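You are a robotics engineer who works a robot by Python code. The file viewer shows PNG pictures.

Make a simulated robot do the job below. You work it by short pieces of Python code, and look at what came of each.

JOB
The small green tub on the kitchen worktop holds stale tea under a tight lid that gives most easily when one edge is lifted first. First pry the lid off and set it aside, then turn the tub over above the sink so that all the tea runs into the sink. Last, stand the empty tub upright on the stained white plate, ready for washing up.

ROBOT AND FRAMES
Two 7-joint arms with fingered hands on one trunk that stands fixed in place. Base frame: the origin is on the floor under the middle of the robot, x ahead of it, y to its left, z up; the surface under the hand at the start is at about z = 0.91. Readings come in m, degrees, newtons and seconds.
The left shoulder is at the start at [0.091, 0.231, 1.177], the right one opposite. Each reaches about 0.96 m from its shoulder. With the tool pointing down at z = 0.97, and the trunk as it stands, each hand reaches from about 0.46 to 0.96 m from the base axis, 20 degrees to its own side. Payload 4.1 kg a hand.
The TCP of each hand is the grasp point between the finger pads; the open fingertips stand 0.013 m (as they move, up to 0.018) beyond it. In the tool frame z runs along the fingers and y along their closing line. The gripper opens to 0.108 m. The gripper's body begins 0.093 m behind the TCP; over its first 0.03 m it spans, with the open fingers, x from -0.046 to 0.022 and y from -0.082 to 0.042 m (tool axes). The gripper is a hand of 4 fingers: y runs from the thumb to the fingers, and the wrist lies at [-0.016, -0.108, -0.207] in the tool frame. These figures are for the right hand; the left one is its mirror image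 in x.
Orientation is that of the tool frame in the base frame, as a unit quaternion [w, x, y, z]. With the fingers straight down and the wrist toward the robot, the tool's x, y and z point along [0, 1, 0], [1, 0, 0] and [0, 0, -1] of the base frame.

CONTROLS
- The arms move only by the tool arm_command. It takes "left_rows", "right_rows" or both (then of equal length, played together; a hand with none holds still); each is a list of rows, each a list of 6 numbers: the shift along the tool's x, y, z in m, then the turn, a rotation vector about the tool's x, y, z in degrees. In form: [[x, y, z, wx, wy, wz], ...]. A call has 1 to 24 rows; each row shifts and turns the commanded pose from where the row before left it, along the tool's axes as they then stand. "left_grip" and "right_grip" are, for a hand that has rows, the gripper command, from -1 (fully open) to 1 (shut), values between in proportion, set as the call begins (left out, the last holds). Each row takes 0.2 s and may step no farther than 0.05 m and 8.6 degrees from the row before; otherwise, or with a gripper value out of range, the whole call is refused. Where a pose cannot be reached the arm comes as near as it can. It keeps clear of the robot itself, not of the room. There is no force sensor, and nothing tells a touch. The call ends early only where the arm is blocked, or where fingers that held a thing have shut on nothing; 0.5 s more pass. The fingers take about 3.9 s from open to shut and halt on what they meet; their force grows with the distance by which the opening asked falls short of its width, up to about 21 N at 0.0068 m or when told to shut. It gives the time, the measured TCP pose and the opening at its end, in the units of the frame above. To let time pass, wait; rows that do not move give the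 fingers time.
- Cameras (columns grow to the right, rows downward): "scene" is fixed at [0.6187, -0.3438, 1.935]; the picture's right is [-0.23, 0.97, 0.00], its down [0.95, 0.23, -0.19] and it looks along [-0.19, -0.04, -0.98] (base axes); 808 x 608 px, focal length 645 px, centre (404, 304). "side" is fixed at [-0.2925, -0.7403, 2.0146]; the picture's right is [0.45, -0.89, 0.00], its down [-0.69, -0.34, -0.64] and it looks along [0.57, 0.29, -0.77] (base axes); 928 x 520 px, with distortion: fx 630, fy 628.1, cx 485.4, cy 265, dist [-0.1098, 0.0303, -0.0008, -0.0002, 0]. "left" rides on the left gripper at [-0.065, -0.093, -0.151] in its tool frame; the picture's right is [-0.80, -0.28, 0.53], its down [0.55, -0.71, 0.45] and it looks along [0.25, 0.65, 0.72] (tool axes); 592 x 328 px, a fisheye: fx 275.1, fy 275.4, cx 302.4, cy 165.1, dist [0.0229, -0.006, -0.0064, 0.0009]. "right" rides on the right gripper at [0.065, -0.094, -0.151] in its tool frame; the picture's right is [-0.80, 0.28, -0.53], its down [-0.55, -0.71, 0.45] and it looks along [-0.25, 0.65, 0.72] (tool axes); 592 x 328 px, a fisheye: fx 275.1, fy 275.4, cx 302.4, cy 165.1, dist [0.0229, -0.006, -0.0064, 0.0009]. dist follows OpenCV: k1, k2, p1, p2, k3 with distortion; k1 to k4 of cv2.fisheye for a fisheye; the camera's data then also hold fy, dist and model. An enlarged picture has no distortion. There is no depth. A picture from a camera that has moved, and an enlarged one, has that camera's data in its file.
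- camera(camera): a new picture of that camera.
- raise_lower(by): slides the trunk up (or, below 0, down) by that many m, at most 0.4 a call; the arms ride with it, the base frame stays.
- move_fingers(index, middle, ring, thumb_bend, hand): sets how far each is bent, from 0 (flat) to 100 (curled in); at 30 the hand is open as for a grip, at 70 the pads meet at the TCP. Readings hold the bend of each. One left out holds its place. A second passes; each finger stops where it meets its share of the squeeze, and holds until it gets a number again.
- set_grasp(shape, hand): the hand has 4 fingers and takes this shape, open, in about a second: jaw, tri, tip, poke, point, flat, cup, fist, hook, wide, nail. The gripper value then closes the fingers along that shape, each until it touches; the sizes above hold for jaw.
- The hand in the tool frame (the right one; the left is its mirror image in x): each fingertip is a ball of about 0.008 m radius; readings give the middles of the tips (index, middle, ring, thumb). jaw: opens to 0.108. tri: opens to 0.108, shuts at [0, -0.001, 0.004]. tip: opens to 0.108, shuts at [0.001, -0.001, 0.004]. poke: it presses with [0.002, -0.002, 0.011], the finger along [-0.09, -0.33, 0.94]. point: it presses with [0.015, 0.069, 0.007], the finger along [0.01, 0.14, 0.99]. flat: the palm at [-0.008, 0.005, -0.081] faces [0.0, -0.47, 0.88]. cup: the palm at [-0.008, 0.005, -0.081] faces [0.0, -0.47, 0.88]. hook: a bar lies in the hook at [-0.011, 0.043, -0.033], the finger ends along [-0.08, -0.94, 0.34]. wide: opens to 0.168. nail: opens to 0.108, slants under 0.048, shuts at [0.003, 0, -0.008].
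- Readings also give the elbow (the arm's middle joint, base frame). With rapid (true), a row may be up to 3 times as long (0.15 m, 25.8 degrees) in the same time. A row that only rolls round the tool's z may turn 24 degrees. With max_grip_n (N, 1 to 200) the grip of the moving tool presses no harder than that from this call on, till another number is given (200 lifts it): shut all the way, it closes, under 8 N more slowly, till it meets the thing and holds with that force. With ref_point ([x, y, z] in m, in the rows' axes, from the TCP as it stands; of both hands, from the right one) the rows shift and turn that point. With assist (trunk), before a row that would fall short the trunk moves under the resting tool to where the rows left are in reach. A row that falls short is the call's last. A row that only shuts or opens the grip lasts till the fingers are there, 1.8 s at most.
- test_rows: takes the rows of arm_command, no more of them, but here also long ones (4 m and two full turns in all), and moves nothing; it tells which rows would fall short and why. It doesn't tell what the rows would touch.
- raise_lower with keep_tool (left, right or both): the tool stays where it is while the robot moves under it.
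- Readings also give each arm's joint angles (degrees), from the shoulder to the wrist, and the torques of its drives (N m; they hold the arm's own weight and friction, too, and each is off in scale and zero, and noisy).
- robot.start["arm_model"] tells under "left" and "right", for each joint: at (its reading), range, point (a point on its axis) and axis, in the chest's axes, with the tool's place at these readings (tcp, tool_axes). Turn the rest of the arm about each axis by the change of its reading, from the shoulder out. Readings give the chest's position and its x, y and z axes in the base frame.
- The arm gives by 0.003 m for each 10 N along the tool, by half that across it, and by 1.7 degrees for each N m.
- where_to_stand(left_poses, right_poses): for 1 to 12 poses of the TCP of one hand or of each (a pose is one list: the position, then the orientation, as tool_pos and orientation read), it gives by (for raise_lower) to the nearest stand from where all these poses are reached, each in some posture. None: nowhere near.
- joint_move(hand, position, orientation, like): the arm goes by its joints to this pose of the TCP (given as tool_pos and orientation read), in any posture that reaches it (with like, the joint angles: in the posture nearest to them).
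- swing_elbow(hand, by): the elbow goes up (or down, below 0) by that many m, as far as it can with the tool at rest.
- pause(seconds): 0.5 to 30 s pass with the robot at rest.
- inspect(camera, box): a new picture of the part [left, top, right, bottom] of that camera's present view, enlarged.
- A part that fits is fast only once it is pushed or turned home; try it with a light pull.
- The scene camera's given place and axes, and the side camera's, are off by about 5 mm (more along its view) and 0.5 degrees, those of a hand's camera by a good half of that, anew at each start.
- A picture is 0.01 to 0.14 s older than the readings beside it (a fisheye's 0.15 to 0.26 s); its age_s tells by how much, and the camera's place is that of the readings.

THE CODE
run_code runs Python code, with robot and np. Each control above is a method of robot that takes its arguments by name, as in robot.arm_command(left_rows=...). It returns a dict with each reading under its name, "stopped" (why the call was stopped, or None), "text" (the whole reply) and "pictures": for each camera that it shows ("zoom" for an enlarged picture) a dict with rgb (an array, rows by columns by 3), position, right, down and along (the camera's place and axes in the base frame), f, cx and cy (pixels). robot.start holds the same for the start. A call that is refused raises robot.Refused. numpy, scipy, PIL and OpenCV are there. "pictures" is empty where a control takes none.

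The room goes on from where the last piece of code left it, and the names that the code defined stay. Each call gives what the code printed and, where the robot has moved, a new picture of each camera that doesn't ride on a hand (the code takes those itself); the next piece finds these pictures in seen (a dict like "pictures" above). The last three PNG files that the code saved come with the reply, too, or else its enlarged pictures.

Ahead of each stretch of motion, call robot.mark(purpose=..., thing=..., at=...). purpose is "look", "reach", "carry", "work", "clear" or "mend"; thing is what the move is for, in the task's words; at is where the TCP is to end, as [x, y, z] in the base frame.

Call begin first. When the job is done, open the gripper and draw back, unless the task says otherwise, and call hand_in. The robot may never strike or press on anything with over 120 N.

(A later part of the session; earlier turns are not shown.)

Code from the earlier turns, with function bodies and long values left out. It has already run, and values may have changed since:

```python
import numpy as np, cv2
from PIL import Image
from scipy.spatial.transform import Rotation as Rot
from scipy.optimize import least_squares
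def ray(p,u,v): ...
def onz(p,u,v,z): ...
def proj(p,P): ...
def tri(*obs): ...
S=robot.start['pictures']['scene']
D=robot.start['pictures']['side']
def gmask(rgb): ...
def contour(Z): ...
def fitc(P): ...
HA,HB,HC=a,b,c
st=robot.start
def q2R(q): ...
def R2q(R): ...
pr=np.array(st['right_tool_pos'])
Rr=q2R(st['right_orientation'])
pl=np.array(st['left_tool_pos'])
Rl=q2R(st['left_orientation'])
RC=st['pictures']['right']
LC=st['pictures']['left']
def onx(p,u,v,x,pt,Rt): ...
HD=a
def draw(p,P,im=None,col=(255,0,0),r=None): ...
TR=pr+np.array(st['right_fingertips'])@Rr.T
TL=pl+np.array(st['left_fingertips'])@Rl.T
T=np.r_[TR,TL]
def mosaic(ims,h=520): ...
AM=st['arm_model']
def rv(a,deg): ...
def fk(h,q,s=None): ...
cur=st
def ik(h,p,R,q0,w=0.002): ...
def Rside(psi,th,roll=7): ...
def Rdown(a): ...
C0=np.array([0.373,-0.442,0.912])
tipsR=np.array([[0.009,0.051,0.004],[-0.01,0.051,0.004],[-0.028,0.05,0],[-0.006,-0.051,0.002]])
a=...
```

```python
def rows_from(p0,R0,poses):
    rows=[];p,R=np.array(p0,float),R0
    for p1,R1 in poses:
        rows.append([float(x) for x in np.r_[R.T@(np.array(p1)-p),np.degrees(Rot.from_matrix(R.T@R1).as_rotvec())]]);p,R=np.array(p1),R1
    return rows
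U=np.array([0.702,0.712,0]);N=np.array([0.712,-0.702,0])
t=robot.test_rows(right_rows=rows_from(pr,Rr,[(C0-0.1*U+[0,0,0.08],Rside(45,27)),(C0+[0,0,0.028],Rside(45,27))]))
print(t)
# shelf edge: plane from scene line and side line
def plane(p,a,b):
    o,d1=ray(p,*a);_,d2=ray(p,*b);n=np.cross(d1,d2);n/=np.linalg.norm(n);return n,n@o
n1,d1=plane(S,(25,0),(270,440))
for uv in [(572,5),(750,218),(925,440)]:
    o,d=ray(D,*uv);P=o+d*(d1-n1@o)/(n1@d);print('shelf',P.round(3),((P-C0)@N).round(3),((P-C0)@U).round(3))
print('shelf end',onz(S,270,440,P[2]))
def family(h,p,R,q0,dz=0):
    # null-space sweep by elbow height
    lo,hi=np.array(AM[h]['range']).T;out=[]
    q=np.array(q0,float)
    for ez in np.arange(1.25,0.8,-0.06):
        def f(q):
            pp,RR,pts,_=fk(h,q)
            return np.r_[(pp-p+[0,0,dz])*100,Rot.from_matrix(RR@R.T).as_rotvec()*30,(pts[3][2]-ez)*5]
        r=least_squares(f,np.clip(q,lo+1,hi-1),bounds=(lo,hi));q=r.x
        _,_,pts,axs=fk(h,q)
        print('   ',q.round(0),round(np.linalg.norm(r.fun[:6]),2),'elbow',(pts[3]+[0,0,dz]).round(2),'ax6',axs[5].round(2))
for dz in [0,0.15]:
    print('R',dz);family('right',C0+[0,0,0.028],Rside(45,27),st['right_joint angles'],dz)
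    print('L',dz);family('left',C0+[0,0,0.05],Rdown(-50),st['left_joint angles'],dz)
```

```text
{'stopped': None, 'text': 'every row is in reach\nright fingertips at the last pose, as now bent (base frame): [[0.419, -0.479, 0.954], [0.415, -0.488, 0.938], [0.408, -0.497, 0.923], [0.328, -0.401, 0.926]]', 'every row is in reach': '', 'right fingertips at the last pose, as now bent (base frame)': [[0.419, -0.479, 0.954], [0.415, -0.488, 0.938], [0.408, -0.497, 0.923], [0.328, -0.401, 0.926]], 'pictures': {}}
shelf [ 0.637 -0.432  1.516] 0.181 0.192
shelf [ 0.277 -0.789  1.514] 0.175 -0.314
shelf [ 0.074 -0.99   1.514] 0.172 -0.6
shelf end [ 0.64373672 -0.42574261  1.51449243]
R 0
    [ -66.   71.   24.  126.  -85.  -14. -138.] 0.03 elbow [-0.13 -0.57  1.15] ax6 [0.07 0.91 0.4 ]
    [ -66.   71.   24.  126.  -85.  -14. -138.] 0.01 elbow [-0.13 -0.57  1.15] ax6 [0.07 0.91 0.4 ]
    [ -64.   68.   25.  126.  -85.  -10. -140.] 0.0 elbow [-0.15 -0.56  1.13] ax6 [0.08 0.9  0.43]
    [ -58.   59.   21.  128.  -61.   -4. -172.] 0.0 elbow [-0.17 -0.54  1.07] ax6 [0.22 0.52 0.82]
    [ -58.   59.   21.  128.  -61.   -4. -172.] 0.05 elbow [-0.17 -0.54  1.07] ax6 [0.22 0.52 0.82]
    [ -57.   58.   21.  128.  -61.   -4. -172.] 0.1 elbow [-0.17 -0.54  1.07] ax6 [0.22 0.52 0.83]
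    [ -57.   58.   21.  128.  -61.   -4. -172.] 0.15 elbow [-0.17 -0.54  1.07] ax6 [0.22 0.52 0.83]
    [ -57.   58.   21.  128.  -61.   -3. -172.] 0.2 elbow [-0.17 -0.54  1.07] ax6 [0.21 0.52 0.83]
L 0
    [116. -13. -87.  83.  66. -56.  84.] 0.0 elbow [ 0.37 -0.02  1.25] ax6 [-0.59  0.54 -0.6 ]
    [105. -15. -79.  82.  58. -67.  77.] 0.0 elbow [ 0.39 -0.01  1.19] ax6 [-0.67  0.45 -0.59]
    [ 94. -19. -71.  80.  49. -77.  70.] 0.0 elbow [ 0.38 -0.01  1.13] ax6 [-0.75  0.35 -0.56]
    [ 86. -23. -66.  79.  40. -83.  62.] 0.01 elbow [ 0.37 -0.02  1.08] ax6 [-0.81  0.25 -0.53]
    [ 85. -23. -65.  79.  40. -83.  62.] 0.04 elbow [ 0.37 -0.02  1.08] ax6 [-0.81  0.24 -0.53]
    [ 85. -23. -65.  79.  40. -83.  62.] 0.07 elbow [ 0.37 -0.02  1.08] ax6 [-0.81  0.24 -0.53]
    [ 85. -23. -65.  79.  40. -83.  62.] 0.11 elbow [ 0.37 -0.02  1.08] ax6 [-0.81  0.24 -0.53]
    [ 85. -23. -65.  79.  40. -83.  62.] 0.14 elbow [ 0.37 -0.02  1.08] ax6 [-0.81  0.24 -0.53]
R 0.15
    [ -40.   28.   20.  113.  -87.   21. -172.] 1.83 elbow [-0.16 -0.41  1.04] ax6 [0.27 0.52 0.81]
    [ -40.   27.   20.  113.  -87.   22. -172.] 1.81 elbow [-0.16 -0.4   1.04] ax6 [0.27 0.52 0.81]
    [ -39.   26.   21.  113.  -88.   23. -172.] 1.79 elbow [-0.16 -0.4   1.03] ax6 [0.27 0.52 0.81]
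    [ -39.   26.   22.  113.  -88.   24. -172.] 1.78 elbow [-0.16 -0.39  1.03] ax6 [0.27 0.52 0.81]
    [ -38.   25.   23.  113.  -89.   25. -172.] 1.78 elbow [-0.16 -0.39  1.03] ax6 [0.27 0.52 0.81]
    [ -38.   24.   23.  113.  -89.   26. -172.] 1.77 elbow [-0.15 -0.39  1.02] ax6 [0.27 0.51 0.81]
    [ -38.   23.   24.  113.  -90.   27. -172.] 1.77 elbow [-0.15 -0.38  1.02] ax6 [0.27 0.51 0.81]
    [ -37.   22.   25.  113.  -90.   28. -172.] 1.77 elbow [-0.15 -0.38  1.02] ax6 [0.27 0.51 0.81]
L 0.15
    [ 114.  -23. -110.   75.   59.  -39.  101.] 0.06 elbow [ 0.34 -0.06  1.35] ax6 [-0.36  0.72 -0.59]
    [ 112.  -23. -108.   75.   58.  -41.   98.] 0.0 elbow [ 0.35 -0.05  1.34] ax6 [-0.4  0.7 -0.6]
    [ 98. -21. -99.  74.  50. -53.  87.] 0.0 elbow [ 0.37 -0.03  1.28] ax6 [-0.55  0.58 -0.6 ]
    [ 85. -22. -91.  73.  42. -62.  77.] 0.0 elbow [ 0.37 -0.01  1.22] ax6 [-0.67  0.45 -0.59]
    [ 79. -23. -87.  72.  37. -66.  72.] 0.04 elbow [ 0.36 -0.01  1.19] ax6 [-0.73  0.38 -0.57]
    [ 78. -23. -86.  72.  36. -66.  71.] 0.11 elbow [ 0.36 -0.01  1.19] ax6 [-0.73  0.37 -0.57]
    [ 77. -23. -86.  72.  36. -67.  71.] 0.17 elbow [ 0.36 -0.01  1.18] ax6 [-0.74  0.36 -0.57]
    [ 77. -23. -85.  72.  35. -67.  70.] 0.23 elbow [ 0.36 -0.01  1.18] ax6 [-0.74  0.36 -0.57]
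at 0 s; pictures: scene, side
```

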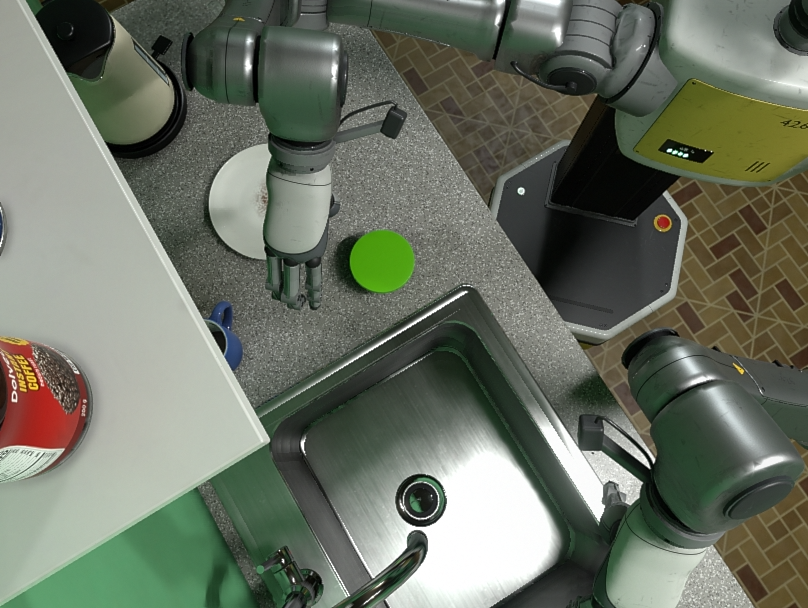

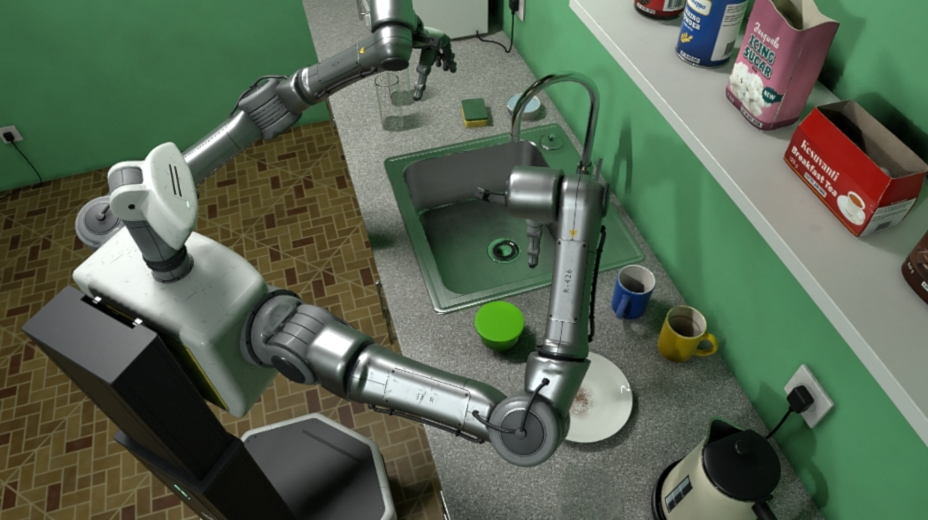

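```python
def hdir(a): return np.array([np.cos(np.radians(a)),np.sin(np.radians(a)),0])
TH=35
def pourR(psi,tdir,phi,th=TH):
    # tilt the tub by phi toward azimuth psi+tdir
    return rv(np.cross([0,0,1],hdir(psi+tdir)),phi)@Rside(psi,th)
base=[(C0-0.1*U+[0,0,0.08],Rside(45,TH)),(C0+[0,0,0.026],Rside(45,TH))]
for psi in [20,45,70]:
  for tdir in [0,30,60,90]:
    P=np.array([0.62,-0.31,1.02])
    poses=base+[(P,Rside(psi,TH))]+[(P,pourR(psi,tdir,f)) for f in range(20,181,10)]
    t=robot.test_rows(right_rows=rows_from(pr,Rr,poses))
    print(psi,tdir,t['text'].split('right fingertips')[0][:330].replace('\n',' | '))
```

```text
20 0 right hand would fall short: row 15, 16, 17, 18, 19, 20 (row 15: joint 3, 6 at its end (1 is at the shoulder); short by 0.002 m and 3.0 degrees; another posture of the arm reaches the last pose; with assist the robot looks for a place from which the rows are in reach) | 
20 30 every row is in reach | 
20 60 right hand would fall short: row 12, 13, 14, 15, 16, 17, 18, 19, 20 (row 12: joint 3, 6 at its end (1 is at the shoulder); short by 0.002 m and 7.0 degrees; another posture of the arm reaches the last pose; with assist the robot looks for a place from which the rows are in reach) | 
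20 90 right hand would fall short: row 7, 8, 9, 10, 11, 12, 13, 14, 15, 16, 17, 18, 19, 20 (row 7: joint 3, 6 at its end (1 is at the shoulder); short by 0.001 m and 7.0 degrees; another posture of the arm reaches the last pose; with assist the robot looks for a place from which the rows are in reach) | 
45 0 right hand would fall short: row 12, 13, 14, 15, 16, 17, 18, 19, 20 (row 12: the arm would meet the other arm; short by 0.0 m and 10.0 degrees; another posture of the arm reaches the last pose; with assist the robot looks for a place from which the rows are in reach) | 
45 30 right hand would fall short: row 20 (row 20: joint 3, 6 at its end (1 is at the shoulder); short by 0.003 m and 12.0 degrees; another posture of the arm reaches the last pose; with assist the robot looks for a place from which the rows are in reach) | 
45 60 right hand would fall short: row 6, 7, 8, 9, 10, 11, 12, 13, 14, 15, 16, 17, 18, 19, 20 (row 6: joint 5 at its end (1 is at the shoulder); short by 0.001 m and 10.0 degrees; another posture of the arm reaches the last pose; with assist the robot looks for a place from which the rows are in reach) | 
45 90 right hand would fall short: row 13, 14, 15, 16, 17, 18, 19, 20 (row 13: joint 5, 7 at its end (1 is at the shoulder); short by 0.002 m and 3.0 degrees; another posture of the arm reaches the last pose; with assist the robot looks for a place from which the rows are in reach) | 
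70 0 every row is in reach | 
70 30 right hand would fall short: row 12, 18, 19, 20 (row 12: joint 5 at its end (1 is at the shoulder); short by 0.0 m and 9.0 degrees; another posture of the arm reaches the last pose; with assist the robot looks for a place from which the rows are in reach) | 
70 60 right hand would fall short: row 13, 14, 15, 16, 17, 18, 19, 20 (row 13: joint 5, 7 at its end (1 is at the shoulder); short by 0.001 m and 9.0 degrees; another posture of the arm reaches the last pose; with assist the robot looks for a place from which the rows are in reach) | 
70 90 right hand would fall short: row 17, 18, 19, 20 (row 17: joint 5, 7 at its end (1 is at the shoulder); short by 0.002 m and 10.0 degrees; the last pose is in reach with the trunk moved by -0.05 m; with assist the robot looks for a place from which the rows are in reach) |
at 0 s; pictures: scene, side
```

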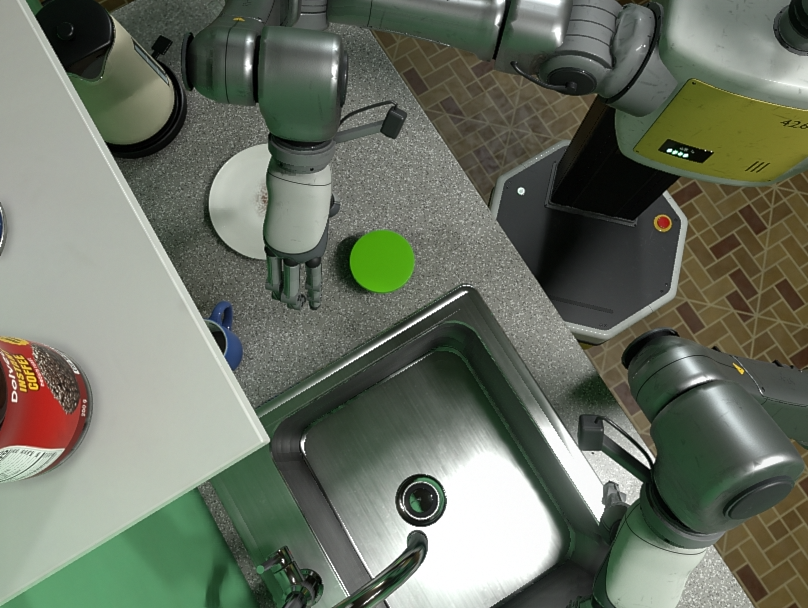

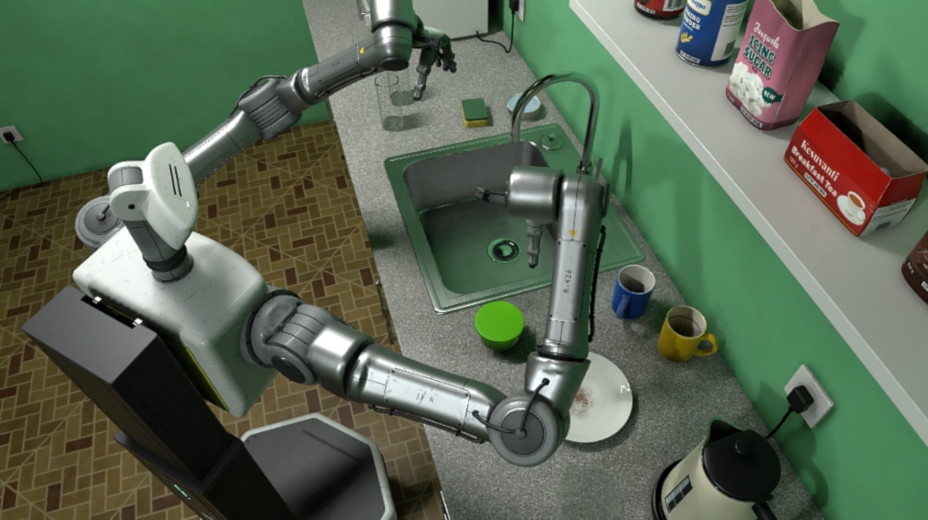

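```python
def rod(a,t):
    K=np.array([[0,-a[2],a[1]],[a[2],0,-a[0]],[-a[1],a[0],0]]);return np.eye(3)+np.sin(t)*K+(1-np.cos(t))*K@K
MM={h:dict(P=np.array(AM[h]['point']),A=np.array(AM[h]['axis'])/np.linalg.norm(AM[h]['axis'],axis=1)[:,None],at=np.array(AM[h]['at']),tcp=np.array(AM[h]['tcp']),R=np.array(AM[h]['tool_axes']).T,lo=np.array(AM[h]['range'])[:,0],hi=np.array(AM[h]['range'])[:,1]) for h in ['left','right']}
def fk(h,q,dz=0):
    m=MM[h];R=np.array(cur['chest axes']).T;t=np.array(cur['chest position'])+[0,0,dz];pts=np.zeros((7,3));axs=np.zeros((7,3))
    d=np.radians(q-m['at'])
    for i in range(7):
        p=m['P'][i];pts[i]=R@p+t;axs[i]=R@m['A'][i]
        R=R@rod(m['A'][i],d[i]);t=pts[i]-R@p
    return R@m['tcp']+t,R@m['R'],pts,axs
def errJ(h,q,p,R,dz=0):
    pp,RR,pts,axs=fk(h,q,dz)
    e=np.r_[p-pp,Rot.from_matrix(R@RR.T).as_rotvec()*0.3]
    J=np.r_[np.cross(axs,pp-pts).T,axs.T*0.3]
    return e,J
def solve(h,p,R,q,dz=0,it=60):
    q=np.array(q,float)
    for _ in range(it):
        e,J=errJ(h,q,p,R,dz)
        if np.linalg.norm(e)<2e-4: return q,True
        dq=J.T@np.linalg.solve(J@J.T+1e-4*np.eye(6),e);n=np.abs(dq).max()
        q=q+np.degrees(dq*min(1,0.4/n))
    return q,False
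def armballs(h,q,dz=0):
    _,_,pts,axs=fk(h,q,dz);B=[]
    for s in np.linspace(0.3,1,5):B.append(np.r_[pts[1]+s*(pts[3]-pts[1]),0.06])
    B.append(np.r_[pts[3],0.08])
    w=pts[5];sg=np.sign((pts[4]-w)@axs[5]);hd=w+sg*0.068*axs[5]
    for s in np.linspace(0,1,6):B.append(np.r_[pts[4]+s*(hd-pts[4]),0.043])
    B.append(np.r_[w,0.052])
    return np.array(B)
def clear(B):
    n=(B[:,:3]-np.array([-0.007,-0.519,0]))@N;z=B[:,2]-0.912
    d=np.where(n>0,z,np.where(z>0,np.hypot(n,z),-n))-B[:,3]
    return d.min()
rng=np.random.default_rng(0)
def allsol(h,p,R,dz=0,n=150):
    m=MM[h];out=[]
    for _ in range(n):
        q,ok=solve(h,p,R,rng.uniform(m['lo'],m['hi']),dz,30)
        q=(q+180)%360-180
        if ok and (q>m['lo']).all() and (q<m['hi']).all(): out.append(q)
    keep=[]
    for q in sorted(out,key=lambda q:(np.sign(q[4]),fk(h,q)[2][3][2])):
        if all(np.abs(q-k).max()>18 for k in keep): keep.append(q)
    return keep
def show(h,p,R,dz=0):
    for q in allsol(h,p,R,dz):
        _,_,pts,axs=fk(h,q,dz)
        print('   ',q.round(0).astype(int),'elb',pts[3].round(2),'wr',pts[5].round(2),'ax6z %.2f clr %.3f'%(axs[5][2],clear(armballs(h,q,dz))))
PL=np.array([0.31,-0.655,0.92])
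for psi in [35,50,65]:
    print('grip',psi);show('right',C0+[0,0,0.026],Rside(psi,33))
print('sink');show('right',np.array([0.62,-0.31,1.0]),Rside(40,33))
for f in [80,160]:
    print('pour',f);show('right',np.array([0.62,-0.31,1.02]),pourR(40,45,f,33))
print('plate');show('right',PL+[0,0,0.026],Rside(0,33))
```

```text
2 -0.57  1.36] wr [ 0.19 -0.56  1.02] ax6z -0.27 clr 0.059
    [-45 139 -36 140  98  74  50] elb [ 0.2  -0.52  1.37] wr [ 0.19 -0.56  1.02] ax6z -0.21 clr 0.059
sink
    [  21    3   36  130 -160   84 -136] elb [ 0.23 -0.27  0.8 ] wr [ 0.4  -0.34  1.09] ax6z 0.31 clr -0.079
    [ 25  -6  19 134  -1 -87  51] elb [ 0.26 -0.19  0.82] wr [ 0.4  -0.34  1.09] ax6z -0.20 clr -0.057
    [  15   21   23  129 -157   80 -115] elb [ 0.2  -0.38  0.82] wr [ 0.4  -0.34  1.09] ax6z -0.02 clr -0.172
    [ 37 -20  35 134  -5 -89  32] elb [ 0.3  -0.1   0.87] wr [ 0.4  -0.34  1.09] ax6z -0.48 clr -0.016
    [  13   45    8  128 -154   72  -89] elb [ 0.18 -0.51  0.9 ] wr [ 0.4  -0.34  1.09] ax6z -0.44 clr -0.089
    [  16   62   -4  128 -154   67  -69] elb [ 0.18 -0.57  0.99] wr [ 0.4  -0.34  1.09] ax6z -0.69 clr -0.000
    [ 23  74 -41 134   0 -64 147] elb [ 0.19 -0.59  1.06] wr [ 0.4  -0.34  1.09] ax6z 0.93 clr 0.065
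    [  32   81  -29  130 -157   62  -44] elb [ 0.2  -0.6   1.12] wr [ 0.4  -0.34  1.09] ax6z -0.89 clr 0.121
    [ 39  85 -64 134  -5 -61 163] elb [ 0.2  -0.6   1.14] wr [ 0.4  -0.34  1.09] ax6z 0.92 clr 0.068
    [103 -21 117 131 -17 -86 -30] elb [ 0.41 -0.01  1.17] wr [ 0.4  -0.34  1.09] ax6z -0.93 clr 0.121
    [  49   87  -51  131 -160   60  -32] elb [ 0.22 -0.6   1.18] wr [ 0.4  -0.34  1.09] ax6z -0.93 clr 0.121
    [  89   88 -124  132  -15  -59 -171] elb [ 0.24 -0.58  1.26] wr [ 0.4  -0.34  1.09] ax6z 0.76 clr 0.079
    [118  -4 139 130 -21 -82 -53] elb [ 0.42 -0.07  1.29] wr [ 0.4  -0.34  1.09] ax6z -0.84 clr 0.121
    [ -66  138   28  125  -15  -55 -154] elb [ 0.25 -0.53  1.32] wr [ 0.4  -0.34  1.09] ax6z 0.57 clr 0.092
    [ 17  11   6 134   3 -83  72] elb [ 0.22 -0.3   0.8 ] wr [ 0.4  -0.34  1.09] ax6z 0.14 clr -0.189
    [ 13  34  -8 134   5 -76  98] elb [ 0.19 -0.45  0.85] wr [ 0.4  -0.34  1.09] ax6z 0.54 clr -0.143
    [ 13  52 -19 134   4 -71 118] elb [ 0.18 -0.53  0.92] wr [ 0.4  -0.34  1.09] ax6z 0.76 clr -0.070
pour 80
    [ 20   0  -8 126 -41 -69   8] elb [ 0.23 -0.23  0.8 ] wr [ 0.41 -0.22  1.08] ax6z 0.43 clr -0.087
    [ 21  21 -21 127 -38 -81  28] elb [ 0.24 -0.35  0.83] wr [ 0.41 -0.22  1.08] ax6z 0.71 clr -0.165
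    [ 23 -20   6 126 -41 -57 -14] elb [ 0.23 -0.1   0.83] wr [ 0.41 -0.22  1.08] ax6z 0.07 clr -0.003
    [ 27  40 -36 128 -31 -92  48] elb [ 0.27 -0.46  0.9 ] wr [ 0.41 -0.22  1.08] ax6z 0.91 clr -0.093
    [ 37  55 -53 130 -24 -99  66] elb [ 0.29 -0.51  0.99] wr [ 0.41 -0.22  1.08] ax6z 0.99 clr -0.002
    [  55   66  -77  133  -15 -104   86] elb [ 0.32 -0.54  1.1 ] wr [ 0.41 -0.22  1.08] ax6z 0.97 clr 0.058
    [  72   69  -98  134   -9 -106  100] elb [ 0.34 -0.53  1.17] wr [ 0.41 -0.22  1.08] ax6z 0.88 clr 0.063
    [  90   68 -119  135   -3 -106  113] elb [ 0.35 -0.51  1.24] wr [ 0.41 -0.22  1.08] ax6z 0.75 clr 0.072
    [ 116   54 -129  130 -158  100  -58] elb [ 0.39 -0.39  1.36] wr [ 0.41 -0.22  1.08] ax6z -0.64 clr 0.115
    [ 19  -1  14 138 160  70 167] elb [ 0.22 -0.23  0.8 ] wr [ 0.41 -0.22  1.08] ax6z -0.08 clr -0.075
    [  20   21    1  138  160   82 -171] elb [ 0.24 -0.37  0.83] wr [ 0.41 -0.22  1.08] ax6z -0.45 clr -0.162
    [  25   39  -11  138  163   92 -153] elb [ 0.26 -0.46  0.9 ] wr [ 0.41 -0.22  1.08] ax6z -0.70 clr -0.094
    [ 104   63 -138  136    2 -104  126] elb [ 0.37 -0.47  1.3 ] wr [ 0.41 -0.22  1.08] ax6z 0.59 clr 0.084
pour 160
    [  5   4  -8 113 -71 -25 -30] elb [ 0.14 -0.26  0.77] wr [ 0.41 -0.22  0.96] ax6z 0.86 clr -0.139
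    [   5  -10   16  121 -164   15   59] elb [ 0.13 -0.18  0.78] wr [ 0.41 -0.22  0.96] ax6z 0.41 clr -0.099
    [  5 -11   0 114 -58 -13 -54] elb [ 0.14 -0.17  0.78] wr [ 0.41 -0.22  0.96] ax6z 0.63 clr -0.085
    [   6  -15   18  118 -144   13   35] elb [ 0.14 -0.15  0.78] wr [ 0.41 -0.22  0.96] ax6z 0.72 clr -0.109
    [   7  -22    4  121  -20  -14 -102] elb [ 0.14 -0.09  0.8 ] wr [ 0.41 -0.22  0.96] ax6z -0.11 clr -0.031
    [ 11  30 -28 114 -69 -50 -11] elb [ 0.18 -0.41  0.83] wr [ 0.41 -0.22  0.96] ax6z 0.94 clr -0.166
    [ 22  46 -46 115 -63 -69   0] elb [ 0.23 -0.49  0.9 ] wr [ 0.41 -0.22  0.96] ax6z 0.94 clr -0.088
    [ 35  56 -65 116 -57 -83   9] elb [ 0.27 -0.52  0.98] wr [ 0.41 -0.22  0.96] ax6z 0.91 clr -0.062
    [ 53  61 -90 117 -49 -97  20] elb [ 0.32 -0.52  1.06] wr [ 0.41 -0.22  0.96] ax6z 0.85 clr -0.058
    [  71   61 -114  118  -41 -108   32] elb [ 0.37 -0.5   1.13] wr [ 0.41 -0.22  0.96] ax6z 0.74 clr -0.050
    [  5   9   2 130 151  30 115] elb [ 0.13 -0.3   0.78] wr [ 0.41 -0.22  0.96] ax6z -0.48 clr -0.125
    [  9  27 -12 133 136  48 139] elb [ 0.16 -0.41  0.82] wr [ 0.41 -0.22  0.96] ax6z -0.77 clr -0.174
    [ 20  47 -32 134 132  70 158] elb [ 0.22 -0.5   0.91] wr [ 0.41 -0.22  0.96] ax6z -0.90 clr -0.084
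    [ 34  58 -51 134 134  85 169] elb [ 0.27 -0.53  0.99] wr [ 0.41 -0.22  0.96] ax6z -0.94 clr -0.009
    [  69   62  -93  133  143  108 -170] elb [ 0.36 -0.5   1.14] wr [ 0.41 -0.22  0.96] ax6z -0.91 clr -0.009
plate
    [   3    8   91  130 -139   81 -148] elb [ 0.09 -0.32  0.78] wr [ 0.13 -0.54  1.03] ax6z 0.48 clr -0.088
    [ -15   13   76  129 -137   69 -130] elb [-0.03 -0.35  0.8 ] wr [ 0.13 -0.54  1.03] ax6z 0.21 clr -0.035
    [ -30   22   65  129 -139   59 -111] elb [-0.12 -0.4   0.85] wr [ 0.13 -0.54  1.03] ax6z -0.10 clr -0.007
    [  47   15  128  133 -156  106  165] elb [ 0.35 -0.33  0.9 ] wr [ 0.13 -0.54  1.03] ax6z 0.91 clr -0.096
    [-49  38  31 136  -2 -48 124] elb [-0.19 -0.46  0.96] wr [ 0.13 -0.54  1.03] ax6z 0.82 clr 0.011
    [ -54   44   53  131 -153   46  -69] elb [-0.2  -0.49  1.02] wr [ 0.13 -0.54  1.03] ax6z -0.70 clr 0.067
    [  65   26  115  137   -1 -111  -20] elb [ 0.42 -0.37  1.02] wr [ 0.13 -0.54  1.03] ax6z -0.93 clr 0.033
    [  79   40  124  134  -14 -110  -44] elb [ 0.42 -0.42  1.14] wr [ 0.13 -0.54  1.03] ax6z -0.89 clr 0.067
    [  92   54  130  131  -26 -105  -66] elb [ 0.38 -0.47  1.24] wr [ 0.13 -0.54  1.03] ax6z -0.73 clr 0.067
    [  75  137 -144  128  -45  -52 -148] elb [-0.09 -0.55  1.29] wr [ 0.13 -0.54  1.03] ax6z 0.48 clr 0.044
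    [  52  130 -129  129  -46  -59 -136] elb [-0.03 -0.56  1.33] wr [ 0.13 -0.54  1.03] ax6z 0.30 clr 0.056
    [-61 145 -50 129 -34 -87 -91] elb [ 0.25 -0.51  1.34] wr [ 0.13 -0.54  1.03] ax6z -0.41 clr 0.067
    [  32  127 -114  129  -46  -63 -129] elb [ 0.01 -0.57  1.34] wr [ 0.13 -0.54  1.03] ax6z 0.19 clr 0.063
    [  11  127  -97  130  -44  -67 -123] elb [ 0.05 -0.56  1.35] wr [ 0.13 -0.54  1.03] ax6z 0.10 clr 0.067
    [ 127   83  127  126  -41  -85 -102] elb [ 0.21 -0.55  1.36] wr [ 0.13 -0.54  1.03] ax6z -0.24 clr 0.067
    [  -9  128  -80  129  -43  -71 -117] elb [ 0.09 -0.56  1.36] wr [ 0.13 -0.54  1.03] ax6z 0.00 clr 0.067
    [ 158   92  109  125  -43  -75 -115] elb [ 0.11 -0.57  1.36] wr [ 0.13 -0.54  1.03] ax6z -0.03 clr 0.067
    [  3   7  69 142  22 -83  51] elb [ 0.1  -0.31  0.78] wr [ 0.13 -0.54  1.03] ax6z -0.20 clr -0.104
    [-18  13  52 141  19 -69  73] elb [-0.03 -0.35  0.8 ] wr [ 0.13 -0.54  1.03] ax6z 0.17 clr -0.033
    [ 27   7  88 142  19 -97  27] elb [ 0.25 -0.3   0.82] wr [ 0.13 -0.54  1.03] ax6z -0.55 clr -0.173
    [-31  22  42 140  13 -59  92] elb [-0.12 -0.39  0.85] wr [ 0.13 -0.54  1.03] ax6z 0.45 clr -0.023
    [  50   16  105  139   10 -108    1] elb [ 0.38 -0.33  0.92] wr [ 0.13 -0.54  1.03] ax6z -0.83 clr -0.067
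    [  53  132 -108  141  161   59   21] elb [-0.02 -0.56  1.34] wr [ 0.13 -0.54  1.03] ax6z -0.62 clr 0.067
    [ 33 129 -93 142 160  64  29] elb [ 0.02 -0.56  1.35] wr [ 0.13 -0.54  1.03] ax6z -0.52 clr 0.067
    [128  81 147 139 155  87  60] elb [ 0.22 -0.54  1.36] wr [ 0.13 -0.54  1.03] ax6z -0.05 clr 0.067
    [169  92 120 137 156  74  42] elb [ 0.1  -0.57  1.37] wr [ 0.13 -0.54  1.03] ax6z -0.34 clr 0.067
    [-33 134 -41 141 160  78  53] elb [ 0.16 -0.54  1.37] wr [ 0.13 -0.54  1.03] ax6z -0.16 clr 0.067
    [146  88 136 138 155  80  50] elb [ 0.16 -0.56  1.37] wr [ 0.13 -0.54  1.03] ax6z -0.21 clr 0.067
    [ -9 129 -58 142 160  73  43] elb [ 0.1  -0.55  1.37] wr [ 0.13 -0.54  1.03] ax6z -0.31 clr 0.067
at 0 s; pictures: none, as the robot has not moved
```

```python
def show(h,p,R,dz=0,zmax=0.13):
    for q in allsol(h,p,R,dz,120):
        _,_,pts,axs=fk(h,q,dz);c=clear(armballs(h,q,dz))
        if c>0.0 and pts[3][2]<1.152+dz+zmax and (h=='left' or (q[2]<80 and q[1]>0)):
            print('  ',*q.round(0).astype(int),'| e',*pts[3].round(2),'| %.1f c%.2f'%(axs[5][2],c))
for dz in [0,0.15]:
  for psi in [25,45,65]:
    print('grip',dz,psi);show('right',C0+[0,0,0.026],Rside(psi,33),dz)
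  print('sink');show('right',np.array([0.62,-0.31,1.0]),Rside(60,33),dz)
  for f in [80,160]:
    print('pour',f);show('right',np.array([0.62,-0.31,1.02]),pourR(60,25,f,33),dz)
```

```text
grip 0 25
grip 0 45
   -41 37 41 130 -106 39 -135 | e -0.16 -0.46 0.93 | 0.3 c0.00
   -57 58 17 139 -12 -17 133 | e -0.17 -0.53 1.07 | 0.9 c0.01
   -61 64 18 134 -35 -14 160 | e -0.16 -0.55 1.1 | 0.9 c0.01
   -63 67 41 135 -147 14 -72 | e -0.15 -0.56 1.13 | -0.7 c0.06
   88 133 -146 130 -84 -30 -137 | e -0.06 -0.58 1.26 | 0.3 c0.05
   -53 51 18 144 11 -23 107 | e -0.18 -0.51 1.02 | 0.6 c0.02
grip 0 65
   -51 59 26 120 -50 23 171 | e -0.14 -0.55 1.05 | 0.9 c0.01
   -61 69 21 128 -2 9 125 | e -0.14 -0.57 1.12 | 0.8 c0.01
   94 134 -131 124 -152 -19 -68 | e -0.06 -0.58 1.25 | -0.7 c0.06
   -63 70 22 132 18 6 106 | e -0.13 -0.57 1.14 | 0.6 c0.02
   -65 72 25 136 42 3 84 | e -0.13 -0.57 1.15 | 0.3 c0.05
   108 145 -136 135 146 -10 -10 | e -0.11 -0.56 1.19 | -0.9 c0.06
   91 135 -143 140 74 17 54 | e -0.07 -0.57 1.25 | -0.1 c0.06
sink
   12 67 -2 114 -124 40 -99 | e 0.15 -0.59 1.01 | -0.3 c0.02
   22 86 -42 125 0 -29 147 | e 0.16 -0.61 1.12 | 0.9 c0.07
   22 85 -23 116 -134 28 -73 | e 0.16 -0.61 1.13 | -0.6 c0.12
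   40 92 -66 122 -18 -25 171 | e 0.17 -0.61 1.18 | 0.9 c0.07
   38 92 -42 119 -145 25 -55 | e 0.18 -0.61 1.18 | -0.8 c0.12
   62 95 -92 120 -31 -25 -172 | e 0.19 -0.6 1.22 | 0.8 c0.08
   58 95 -66 122 -157 25 -38 | e 0.19 -0.6 1.22 | -0.9 c0.12
   79 95 -111 119 -38 -26 -161 | e 0.2 -0.59 1.25 | 0.7 c0.09
pour 80
   49 62 -29 128 -160 101 -135 | e 0.32 -0.53 1.08 | -0.9 c0.08
   62 70 -48 128 -154 97 -121 | e 0.32 -0.54 1.15 | -0.9 c0.16
   76 74 -67 127 -150 93 -111 | e 0.32 -0.54 1.22 | -0.9 c0.18
   48 62 -53 134 8 -102 64 | e 0.31 -0.53 1.06 | 0.9 c0.07
   67 72 -78 136 14 -96 82 | e 0.32 -0.55 1.17 | 0.9 c0.13
   83 75 -97 136 17 -92 92 | e 0.32 -0.54 1.23 | 0.8 c0.14
pour 160
   54 53 -65 128 145 113 165 | e 0.36 -0.48 1.05 | -1.0 c0.02
grip 0.15 25
   -40 17 26 127 -145 27 -119 | e -0.17 -0.34 1.01 | 0.0 c0.06
   -42 26 0 127 -32 -26 125 | e -0.18 -0.39 1.04 | 0.8 c0.01
   -43 36 -4 125 -44 -29 144 | e -0.17 -0.44 1.07 | 0.9 c0.01
   -31 78 -39 124 -58 -61 -168 | e -0.03 -0.6 1.22 | 0.7 c0.02
   -6 89 -72 125 -56 -74 -157 | e 0.06 -0.62 1.26 | 0.6 c0.03
   18 90 -102 125 -55 -82 -151 | e 0.11 -0.62 1.28 | 0.5 c0.03
   44 86 -134 125 -53 -91 -143 | e 0.18 -0.61 1.29 | 0.4 c0.04
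   -35 0 15 136 12 -36 63 | e -0.13 -0.23 0.97 | -0.0 c0.06
   -44 57 4 138 157 44 -35 | e -0.13 -0.54 1.16 | -0.9 c0.06
   -28 83 -28 141 143 67 -5 | e 0.01 -0.62 1.25 | -0.9 c0.06
   -1 91 -62 142 141 78 5 | e 0.08 -0.62 1.28 | -0.8 c0.06
   34 90 -104 142 139 88 14 | e 0.15 -0.62 1.3 | -0.7 c0.06
   66 76 -145 141 143 104 29 | e 0.28 -0.57 1.3 | -0.5 c0.06
   53 85 -127 142 139 95 20 | e 0.21 -0.6 1.3 | -0.6 c0.06
grip 0.15 45
   -45 41 2 121 -18 -7 119 | e -0.17 -0.47 1.1 | 0.8 c0.02
   -45 43 3 116 -47 -2 151 | e -0.16 -0.48 1.1 | 0.9 c0.00
   -46 55 9 114 -118 -2 -126 | e -0.14 -0.53 1.16 | 0.1 c0.06
   -46 66 -4 113 -92 -18 -146 | e -0.11 -0.57 1.2 | 0.5 c0.04
   -34 88 -32 114 -81 -43 -143 | e -0.0 -0.62 1.28 | 0.4 c0.04
   -12 95 -62 115 -78 -54 -140 | e 0.06 -0.62 1.31 | 0.4 c0.04
   11 97 -89 115 -76 -60 -138 | e 0.09 -0.62 1.32 | 0.3 c0.05
   43 95 -127 115 -75 -69 -135 | e 0.14 -0.62 1.33 | 0.3 c0.05
   -33 9 28 135 55 -45 33 | e -0.12 -0.3 0.97 | -0.5 c0.06
   -43 31 9 131 30 -19 67 | e -0.17 -0.42 1.06 | 0.1 c0.06
   -44 37 3 127 7 -12 92 | e -0.17 -0.45 1.08 | 0.4 c0.04
   -48 67 7 131 150 20 -25 | e -0.11 -0.57 1.22 | -0.9 c0.06
   -44 83 -10 134 129 37 1 | e -0.04 -0.61 1.28 | -0.8 c0.06
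   -22 95 -41 135 123 53 13 | e 0.05 -0.62 1.32 | -0.7 c0.06
   -3 98 -65 136 121 58 17 | e 0.08 -0.62 1.33 | -0.7 c0.06
   22 99 -94 137 120 64 19 | e 0.11 -0.62 1.34 | -0.6 c0.06
   48 96 -124 136 118 70 23 | e 0.15 -0.61 1.34 | -0.6 c0.06
   63 91 -144 135 118 77 26 | e 0.19 -0.6 1.34 | -0.6 c0.06
grip 0.15 65
   -40 48 7 106 -42 24 144 | e -0.13 -0.51 1.11 | 0.9 c0.01
   -42 55 0 110 -19 16 124 | e -0.13 -0.53 1.14 | 0.8 c0.01
   -43 59 -3 114 0 13 108 | e -0.12 -0.55 1.16 | 0.7 c0.02
   -43 77 3 109 -158 -17 -76 | e -0.05 -0.6 1.25 | -0.6 c0.06
   -36 89 -17 105 -126 -30 -102 | e 0.01 -0.62 1.3 | -0.2 c0.06
   -13 97 -51 104 -111 -42 -112 | e 0.06 -0.62 1.32 | -0.1 c0.06
   2 99 -69 104 -107 -46 -114 | e 0.09 -0.62 1.33 | -0.0 c0.06
   34 99 -107 104 -103 -53 -117 | e 0.12 -0.62 1.34 | -0.0 c0.06
   62 93 -144 103 -96 -63 -119 | e 0.18 -0.61 1.35 | 0.0 c0.06
   -16 5 50 126 77 -81 10 | e -0.02 -0.3 0.93 | -0.7 c0.03
   -27 18 37 126 82 -61 14 | e -0.09 -0.36 0.97 | -0.7 c0.05
   -38 37 23 126 89 -36 16 | e -0.14 -0.46 1.06 | -0.7 c0.06
   -44 53 14 125 100 -17 13 | e -0.13 -0.53 1.15 | -0.7 c0.06
   -45 64 -4 120 34 9 76 | e -0.11 -0.56 1.19 | 0.2 c0.05
   -45 64 12 123 125 -9 -6 | e -0.11 -0.57 1.2 | -0.9 c0.06
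   -46 69 -3 124 61 9 53 | e -0.1 -0.58 1.22 | -0.2 c0.06
   -45 70 11 117 164 -11 -41 | e -0.08 -0.59 1.22 | -0.9 c0.06
   -46 77 -6 125 79 16 40 | e -0.06 -0.6 1.25 | -0.4 c0.06
   -21 98 -45 126 92 41 36 | e 0.05 -0.62 1.33 | -0.4 c0.06
   2 101 -72 127 93 46 36 | e 0.08 -0.62 1.34 | -0.4 c0.06
   27 101 -101 127 92 51 36 | e 0.11 -0.62 1.35 | -0.4 c0.06
sink
   7 63 -17 106 -139 22 -95 | e 0.14 -0.57 1.12 | -0.4 c0.12
   8 65 -37 111 -15 -22 141 | e 0.14 -0.58 1.13 | 0.9 c0.07
   15 71 -48 108 -31 -21 164 | e 0.16 -0.59 1.17 | 0.9 c0.07
   35 80 -74 106 -51 -26 -164 | e 0.2 -0.6 1.25 | 0.7 c0.08
   53 82 -97 105 -56 -32 -151 | e 0.24 -0.59 1.29 | 0.5 c0.09
   69 80 -119 105 -58 -39 -142 | e 0.27 -0.57 1.33 | 0.4 c0.10
   3 55 -26 115 4 -27 113 | e 0.12 -0.55 1.07 | 0.7 c0.08
   48 83 -75 119 164 32 -12 | e 0.23 -0.59 1.29 | -0.9 c0.12
   71 81 -106 121 152 40 7 | e 0.28 -0.57 1.34 | -0.8 c0.12
   89 73 -131 121 145 51 23 | e 0.33 -0.53 1.39 | -0.6 c0.12
pour 80
   21 40 -39 121 -19 -87 48 | e 0.23 -0.46 1.03 | 0.9 c0.04
   36 57 -63 123 -10 -91 72 | e 0.28 -0.52 1.14 | 0.9 c0.13
   51 64 -82 125 -5 -91 87 | e 0.31 -0.53 1.21 | 0.9 c0.13
   84 63 -101 122 -163 88 -85 | e 0.38 -0.49 1.36 | -0.8 c0.18
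   98 55 -121 121 -159 85 -70 | e 0.41 -0.43 1.42 | -0.7 c0.18
   76 65 -114 126 1 -90 107 | e 0.36 -0.51 1.32 | 0.7 c0.15
pour 160
   3 3 -13 114 101 46 149 | e 0.12 -0.25 0.92 | -0.9 c0.00
   22 35 -46 114 118 88 163 | e 0.24 -0.43 1.01 | -1.0 c0.02
at 0 s; pictures: none, as the robot has not moved
```

```python
def ortho(p,z=0.912,ur=(-0.55,0.95),nr=(-0.3,0.45),s=800):
    uu,nn=np.meshgrid(np.arange(ur[1],ur[0],-1/s),np.arange(nr[1],nr[0],-1/s))
    P=C0+uu[...,None]*U+nn[...,None]*N;P[...,2]=z
    uv=proj(p,P.reshape(-1,3)).reshape(*uu.shape,2).astype(np.float32)
    im=cv2.remap(p['rgb'],uv[...,0],uv[...,1],cv2.INTER_LINEAR)
    for u in np.arange(-0.5,0.91,0.1):
        for n in np.arange(-0.2,0.41,0.1):
            cv2.circle(im,(int((ur[1]-u)*s),int((nr[1]-n)*s)),2,(255,0,0),-1)
        cv2.putText(im,'%.1f'%u,(int((ur[1]-u)*s)-12,590),0,0.45,(255,255,0),1)
    return im
Image.fromarray(np.r_[ortho(S),ortho(D)]).save('map.png')
def caps(pts,rs,n=4):
    B=[]
    for i in range(len(pts)-1):
        for s in np.linspace(0,1,n,endpoint=False):B.append(np.r_[np.array(pts[i])*(1-s)+np.array(pts[i+1])*s,rs[i]*(1-s)+rs[i+1]*s])
    return B+[np.r_[pts[-1],rs[-1]]]
def hand(h,p,R,w,index_flat=False):
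    k=w-0.061;parts={}
    parts['index']=caps([(.015,.11,-.025),(.011,.075,-.046),(.009,.035,-.07)],[.008,.01,.012]) if index_flat else caps([(.009,w,.004),(.009,.061+k*.85,-.012),(.009,.056+k*.55,-.035),(.009,.035,-.07)],[.008,.009,.01,.012])
    parts['middle']=caps([(-.01,w,.004),(-.011,.067+k*.85,-.012),(-.012,.066+k*.55,-.037),(-.012,.037,-.068)],[.008,.009,.01,.012])
    parts['ring']=caps([(-.028,w,0),(-.03,.064+k*.85,-.016),(-.033,.06+k*.55,-.04),(-.035,.032,-.072)],[.008,.009,.01,.012])
    parts['thumb']=caps([(-.006,-w,.002),(-.007,-.059-k*.8,-.02),(-.008,-.047-k*.45,-.052),(-.008,-.033-k*.2,-.075)],[.008,.01,.013,.019])
    parts['palm']=sum([caps([(x,.025,-.085),(x,-.02,-.115),(x*.6-.005,-.05,-.135)],[.016,.02,.025]) for x in (.005,-.012,-.03)],[])
    parts['wrist']=caps([(-.016,-.065,-.15),(-.016,-.108,-.207)],[.035,.052])
    parts['cam']=caps([(.0,-.082,-.17),(.065,-.094,-.155),(.068,-.101,-.159)],[.012,.018,.022])
    out={}
    for n,B in parts.items():
        B=np.array(B)
        if h=='left':B[:,0]*=-1
        out[n]=np.c_[p+B[:,:3]@R.T,B[:,3]]
    return out
def gap(A,B,k=3):
    o=[]
    for a,x in A.items():
        for b,y in B.items():
            o.append((round(float((np.linalg.norm(x[:,None,:3]-y[None,:,:3],axis=2)-x[:,None,3]-y[None,:,3]).min()),3),a,b))
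    return sorted(o)[:k]
def cylgap(A,c,r,z0,z1):
    o=[]
    for a,x in A.items():
        dr=np.linalg.norm(x[:,:2]-c[:2],axis=1)-r;dz=np.maximum(z0-x[:,2],x[:,2]-z1)
        d=np.where((dr>0)&(dz>0),np.hypot(dr,dz),np.maximum(dr,dz))-x[:,3];o.append((round(float(d.min()),4),a))
    return sorted(o)[:3]
psi=55
for th in [25,30]:
    R=Rside(psi,th);tp=tipsR@R.T
    p=C0+0.004*hdir(psi);p[2]=0.912+0.010-tp[2,2]
    H=hand('right',p,R,0.051,True)
    print(th,p.round(4),(p+tp)[:,2].round(4),'lid',cylgap(H,C0,.05,.953,.963),'low',sorted((round(float((x[:,2]-x[:,3]).min()),3),n) for n,x in H.items())[:4])
    for da in [0,10,20]:
        Rg=Rdown(psi-90+da);pg=C0+[0,0,0.046]-0.008*Rg[:,0]
        print('  ',da,gap(H,hand('left',pg,Rg,0.061),4))
        piv=C0+[0,0,0.048]-0.05*Rg[:,1];Q=rv(np.cross(Rg[:,1],[0,0,1]),12)
        print('    pried',gap(H,hand('left',piv+Q@(pg-piv),Q@Rg,0.058),2))
```

```text
25 [ 0.3753 -0.4387  0.9411] [0.9537 0.9366 0.922  0.9286] lid [(-0.0005, 'thumb'), (0.0042, 'middle'), (0.0119, 'index')] low [(0.914, 'ring'), (0.921, 'thumb'), (0.929, 'middle'), (0.937, 'palm')]
   0 [(-0.009, 'middle', 'index'), (-0.001, 'middle', 'middle'), (0.001, 'index', 'index'), (0.008, 'thumb', 'thumb')]
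    pried [(0.003, 'index', 'index'), (0.005, 'thumb', 'thumb')]
   10 [(-0.004, 'middle', 'index'), (0.003, 'thumb', 'thumb'), (0.005, 'middle', 'middle'), (0.009, 'index', 'index')]
    pried [(0.001, 'thumb', 'thumb'), (0.004, 'cam', 'cam')]
   20 [(-0.002, 'thumb', 'thumb'), (0.002, 'middle', 'index'), (0.01, 'middle', 'middle'), (0.018, 'index', 'index')]
    pried [(-0.004, 'thumb', 'thumb'), (0.006, 'cam', 'cam')]
30 [ 0.3753 -0.4387  0.94  ] [0.9519 0.9356 0.922  0.9276] lid [(-0.0019, 'thumb'), (0.0036, 'middle'), (0.0136, 'index')] low [(0.914, 'ring'), (0.92, 'thumb'), (0.928, 'middle'), (0.943, 'palm')]
   0 [(-0.01, 'middle', 'index'), (-0.002, 'index', 'index'), (-0.0, 'middle', 'middle'), (0.008, 'thumb', 'thumb')]
    pried [(0.0, 'index', 'index'), (0.003, 'cam', 'cam')]
   10 [(-0.004, 'middle', 'index'), (0.002, 'thumb', 'thumb'), (0.006, 'index', 'index'), (0.006, 'middle', 'middle')]
    pried [(-0.006, 'cam', 'cam'), (-0.0, 'thumb', 'thumb')]
   20 [(-0.004, 'thumb', 'thumb'), (0.002, 'middle', 'index'), (0.012, 'middle', 'middle'), (0.016, 'index', 'index')]
    pried [(-0.006, 'thumb', 'thumb'), (0.002, 'cam', 'cam')]
at 0 s; pictures: map.png
```

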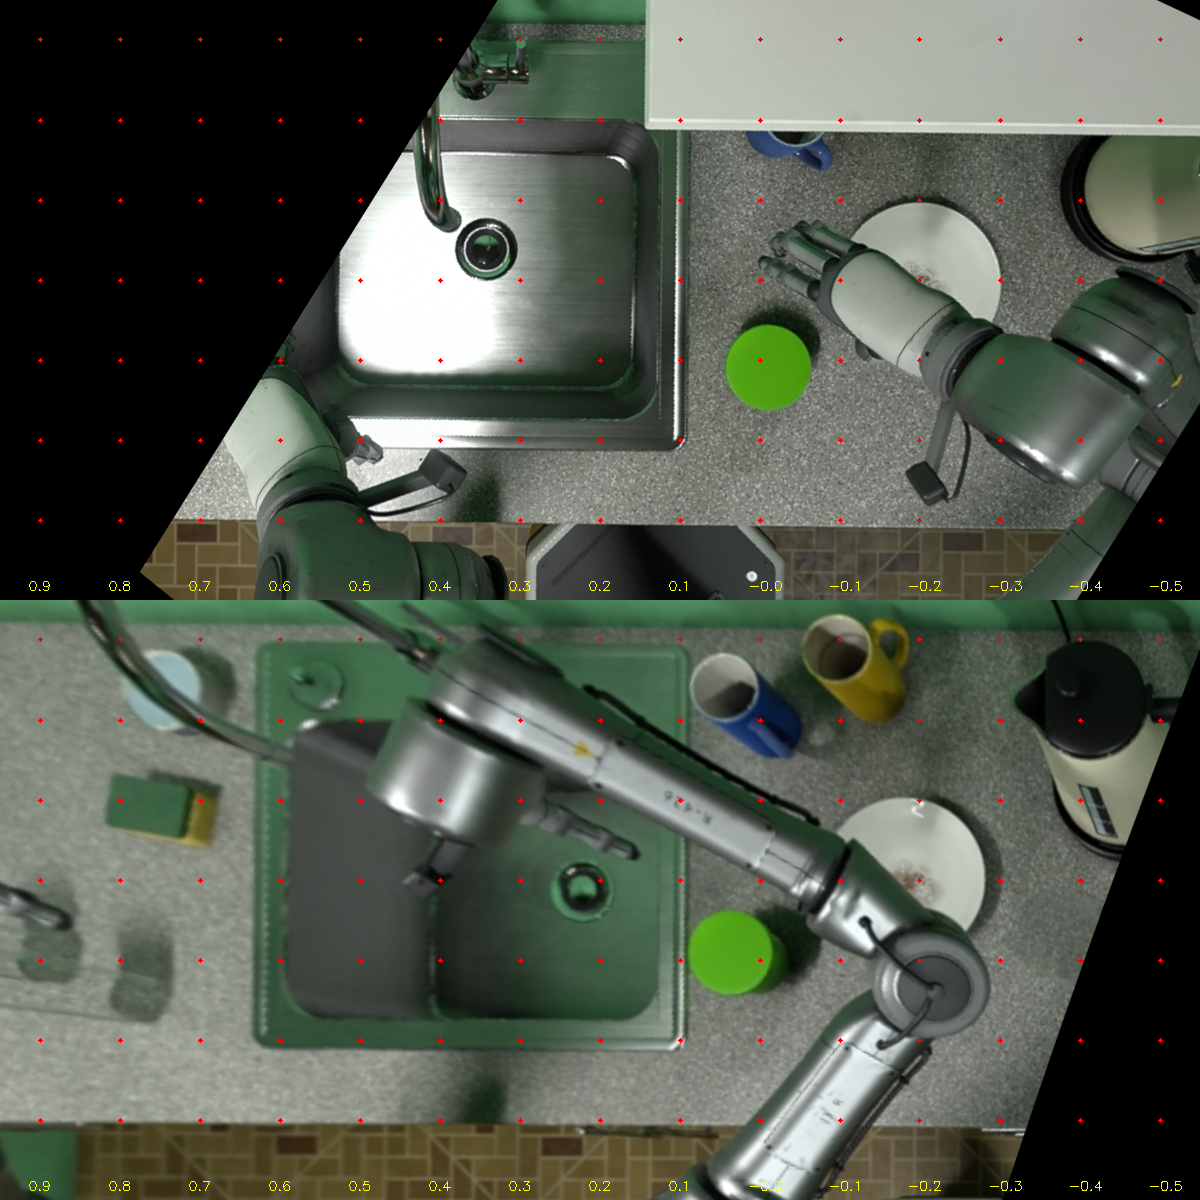

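```python
def gripR(psi,th,roll,c=C0,ringz=0.010):
    R=Rside(psi,th,roll);tp=tipsR@R.T
    mid=(tp[3]+(tp[1]+tp[2])/2)/2
    p=c-mid;p[2]=c[2]+ringz-tp[2,2]
    return p,R
p,R=gripR(55,28,10);print(p,(p+tipsR@R.T)[:,2])
rr=rows_from(pr,Rr,[(p-0.1*hdir(55)+[0,0,0.06],R),(p,R)]+[(p,R)]*12)
for da in [0,15,30]:
    Rg=Rdown(55-90+da);pg=C0+[0,0,0.048]-0.003*Rg[:,0]
    hs=[0.2,0.12,0.06,0.04,0.03,0.02,0.015,0.01,0.005,0,-0.005,-0.01,-0.02,-0.03]
    ll=rows_from(pl,Rl,[(pg+[0,0,h],Rg) for h in hs])
    print(da,robot.test_rows(left_rows=ll,right_rows=rr)['text'].split('left fingertips')[0][:600])
    print(gap(hand('right',p,R,0.061),hand('left',pg,Rg,0.061),5))
```

```text
[ 0.37385129 -0.43758785  0.93766453] [0.95249704 0.9359759  0.922      0.9226666 ]
0 left hand would fall short: row 1, 2, 3, 4, 5, 6, 7, 8, 9, 10, 11, 12, 13, 14 (row 1: the arm would meet the robot's body; short by 0.156 m and 13.0 degrees; no clear posture reaches the last pose from here; with assist the robot looks for a place from which the rows are in reach)

[(-0.012, 'index', 'middle'), (-0.01, 'index', 'index'), (-0.007, 'middle', 'index'), (-0.001, 'index', 'ring'), (0.002, 'middle', 'middle')]
15 left hand would fall short: row 1, 2, 3, 4, 5, 6, 7, 8, 9, 10, 11, 12, 13, 14 (row 1: the arm would meet the robot's body; short by 0.185 m and 9.0 degrees; no clear posture reaches the last pose from here; with assist the robot looks for a place from which the rows are in reach)

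[(-0.011, 'index', 'index'), (-0.005, 'index', 'middle'), (0.0, 'middle', 'index'), (0.007, 'thumb', 'thumb'), (0.011, 'middle', 'middle')]
30 left hand would fall short: row 1, 2, 3, 4, 5, 6, 7, 8, 9, 10, 11, 12, 13, 14 (row 1: the arm would meet the robot's body; short by 0.212 m and 2.0 degrees; no clear posture reaches the last pose from here; with assist the robot looks for a place from which the rows are in reach)

[(-0.007, 'index', 'index'), (-0.002, 'thumb', 'thumb'), (0.009, 'middle', 'index'), (0.01, 'index', 'middle'), (0.024, 'middle', 'middle')]
at 0 s; pictures: scene, side
```

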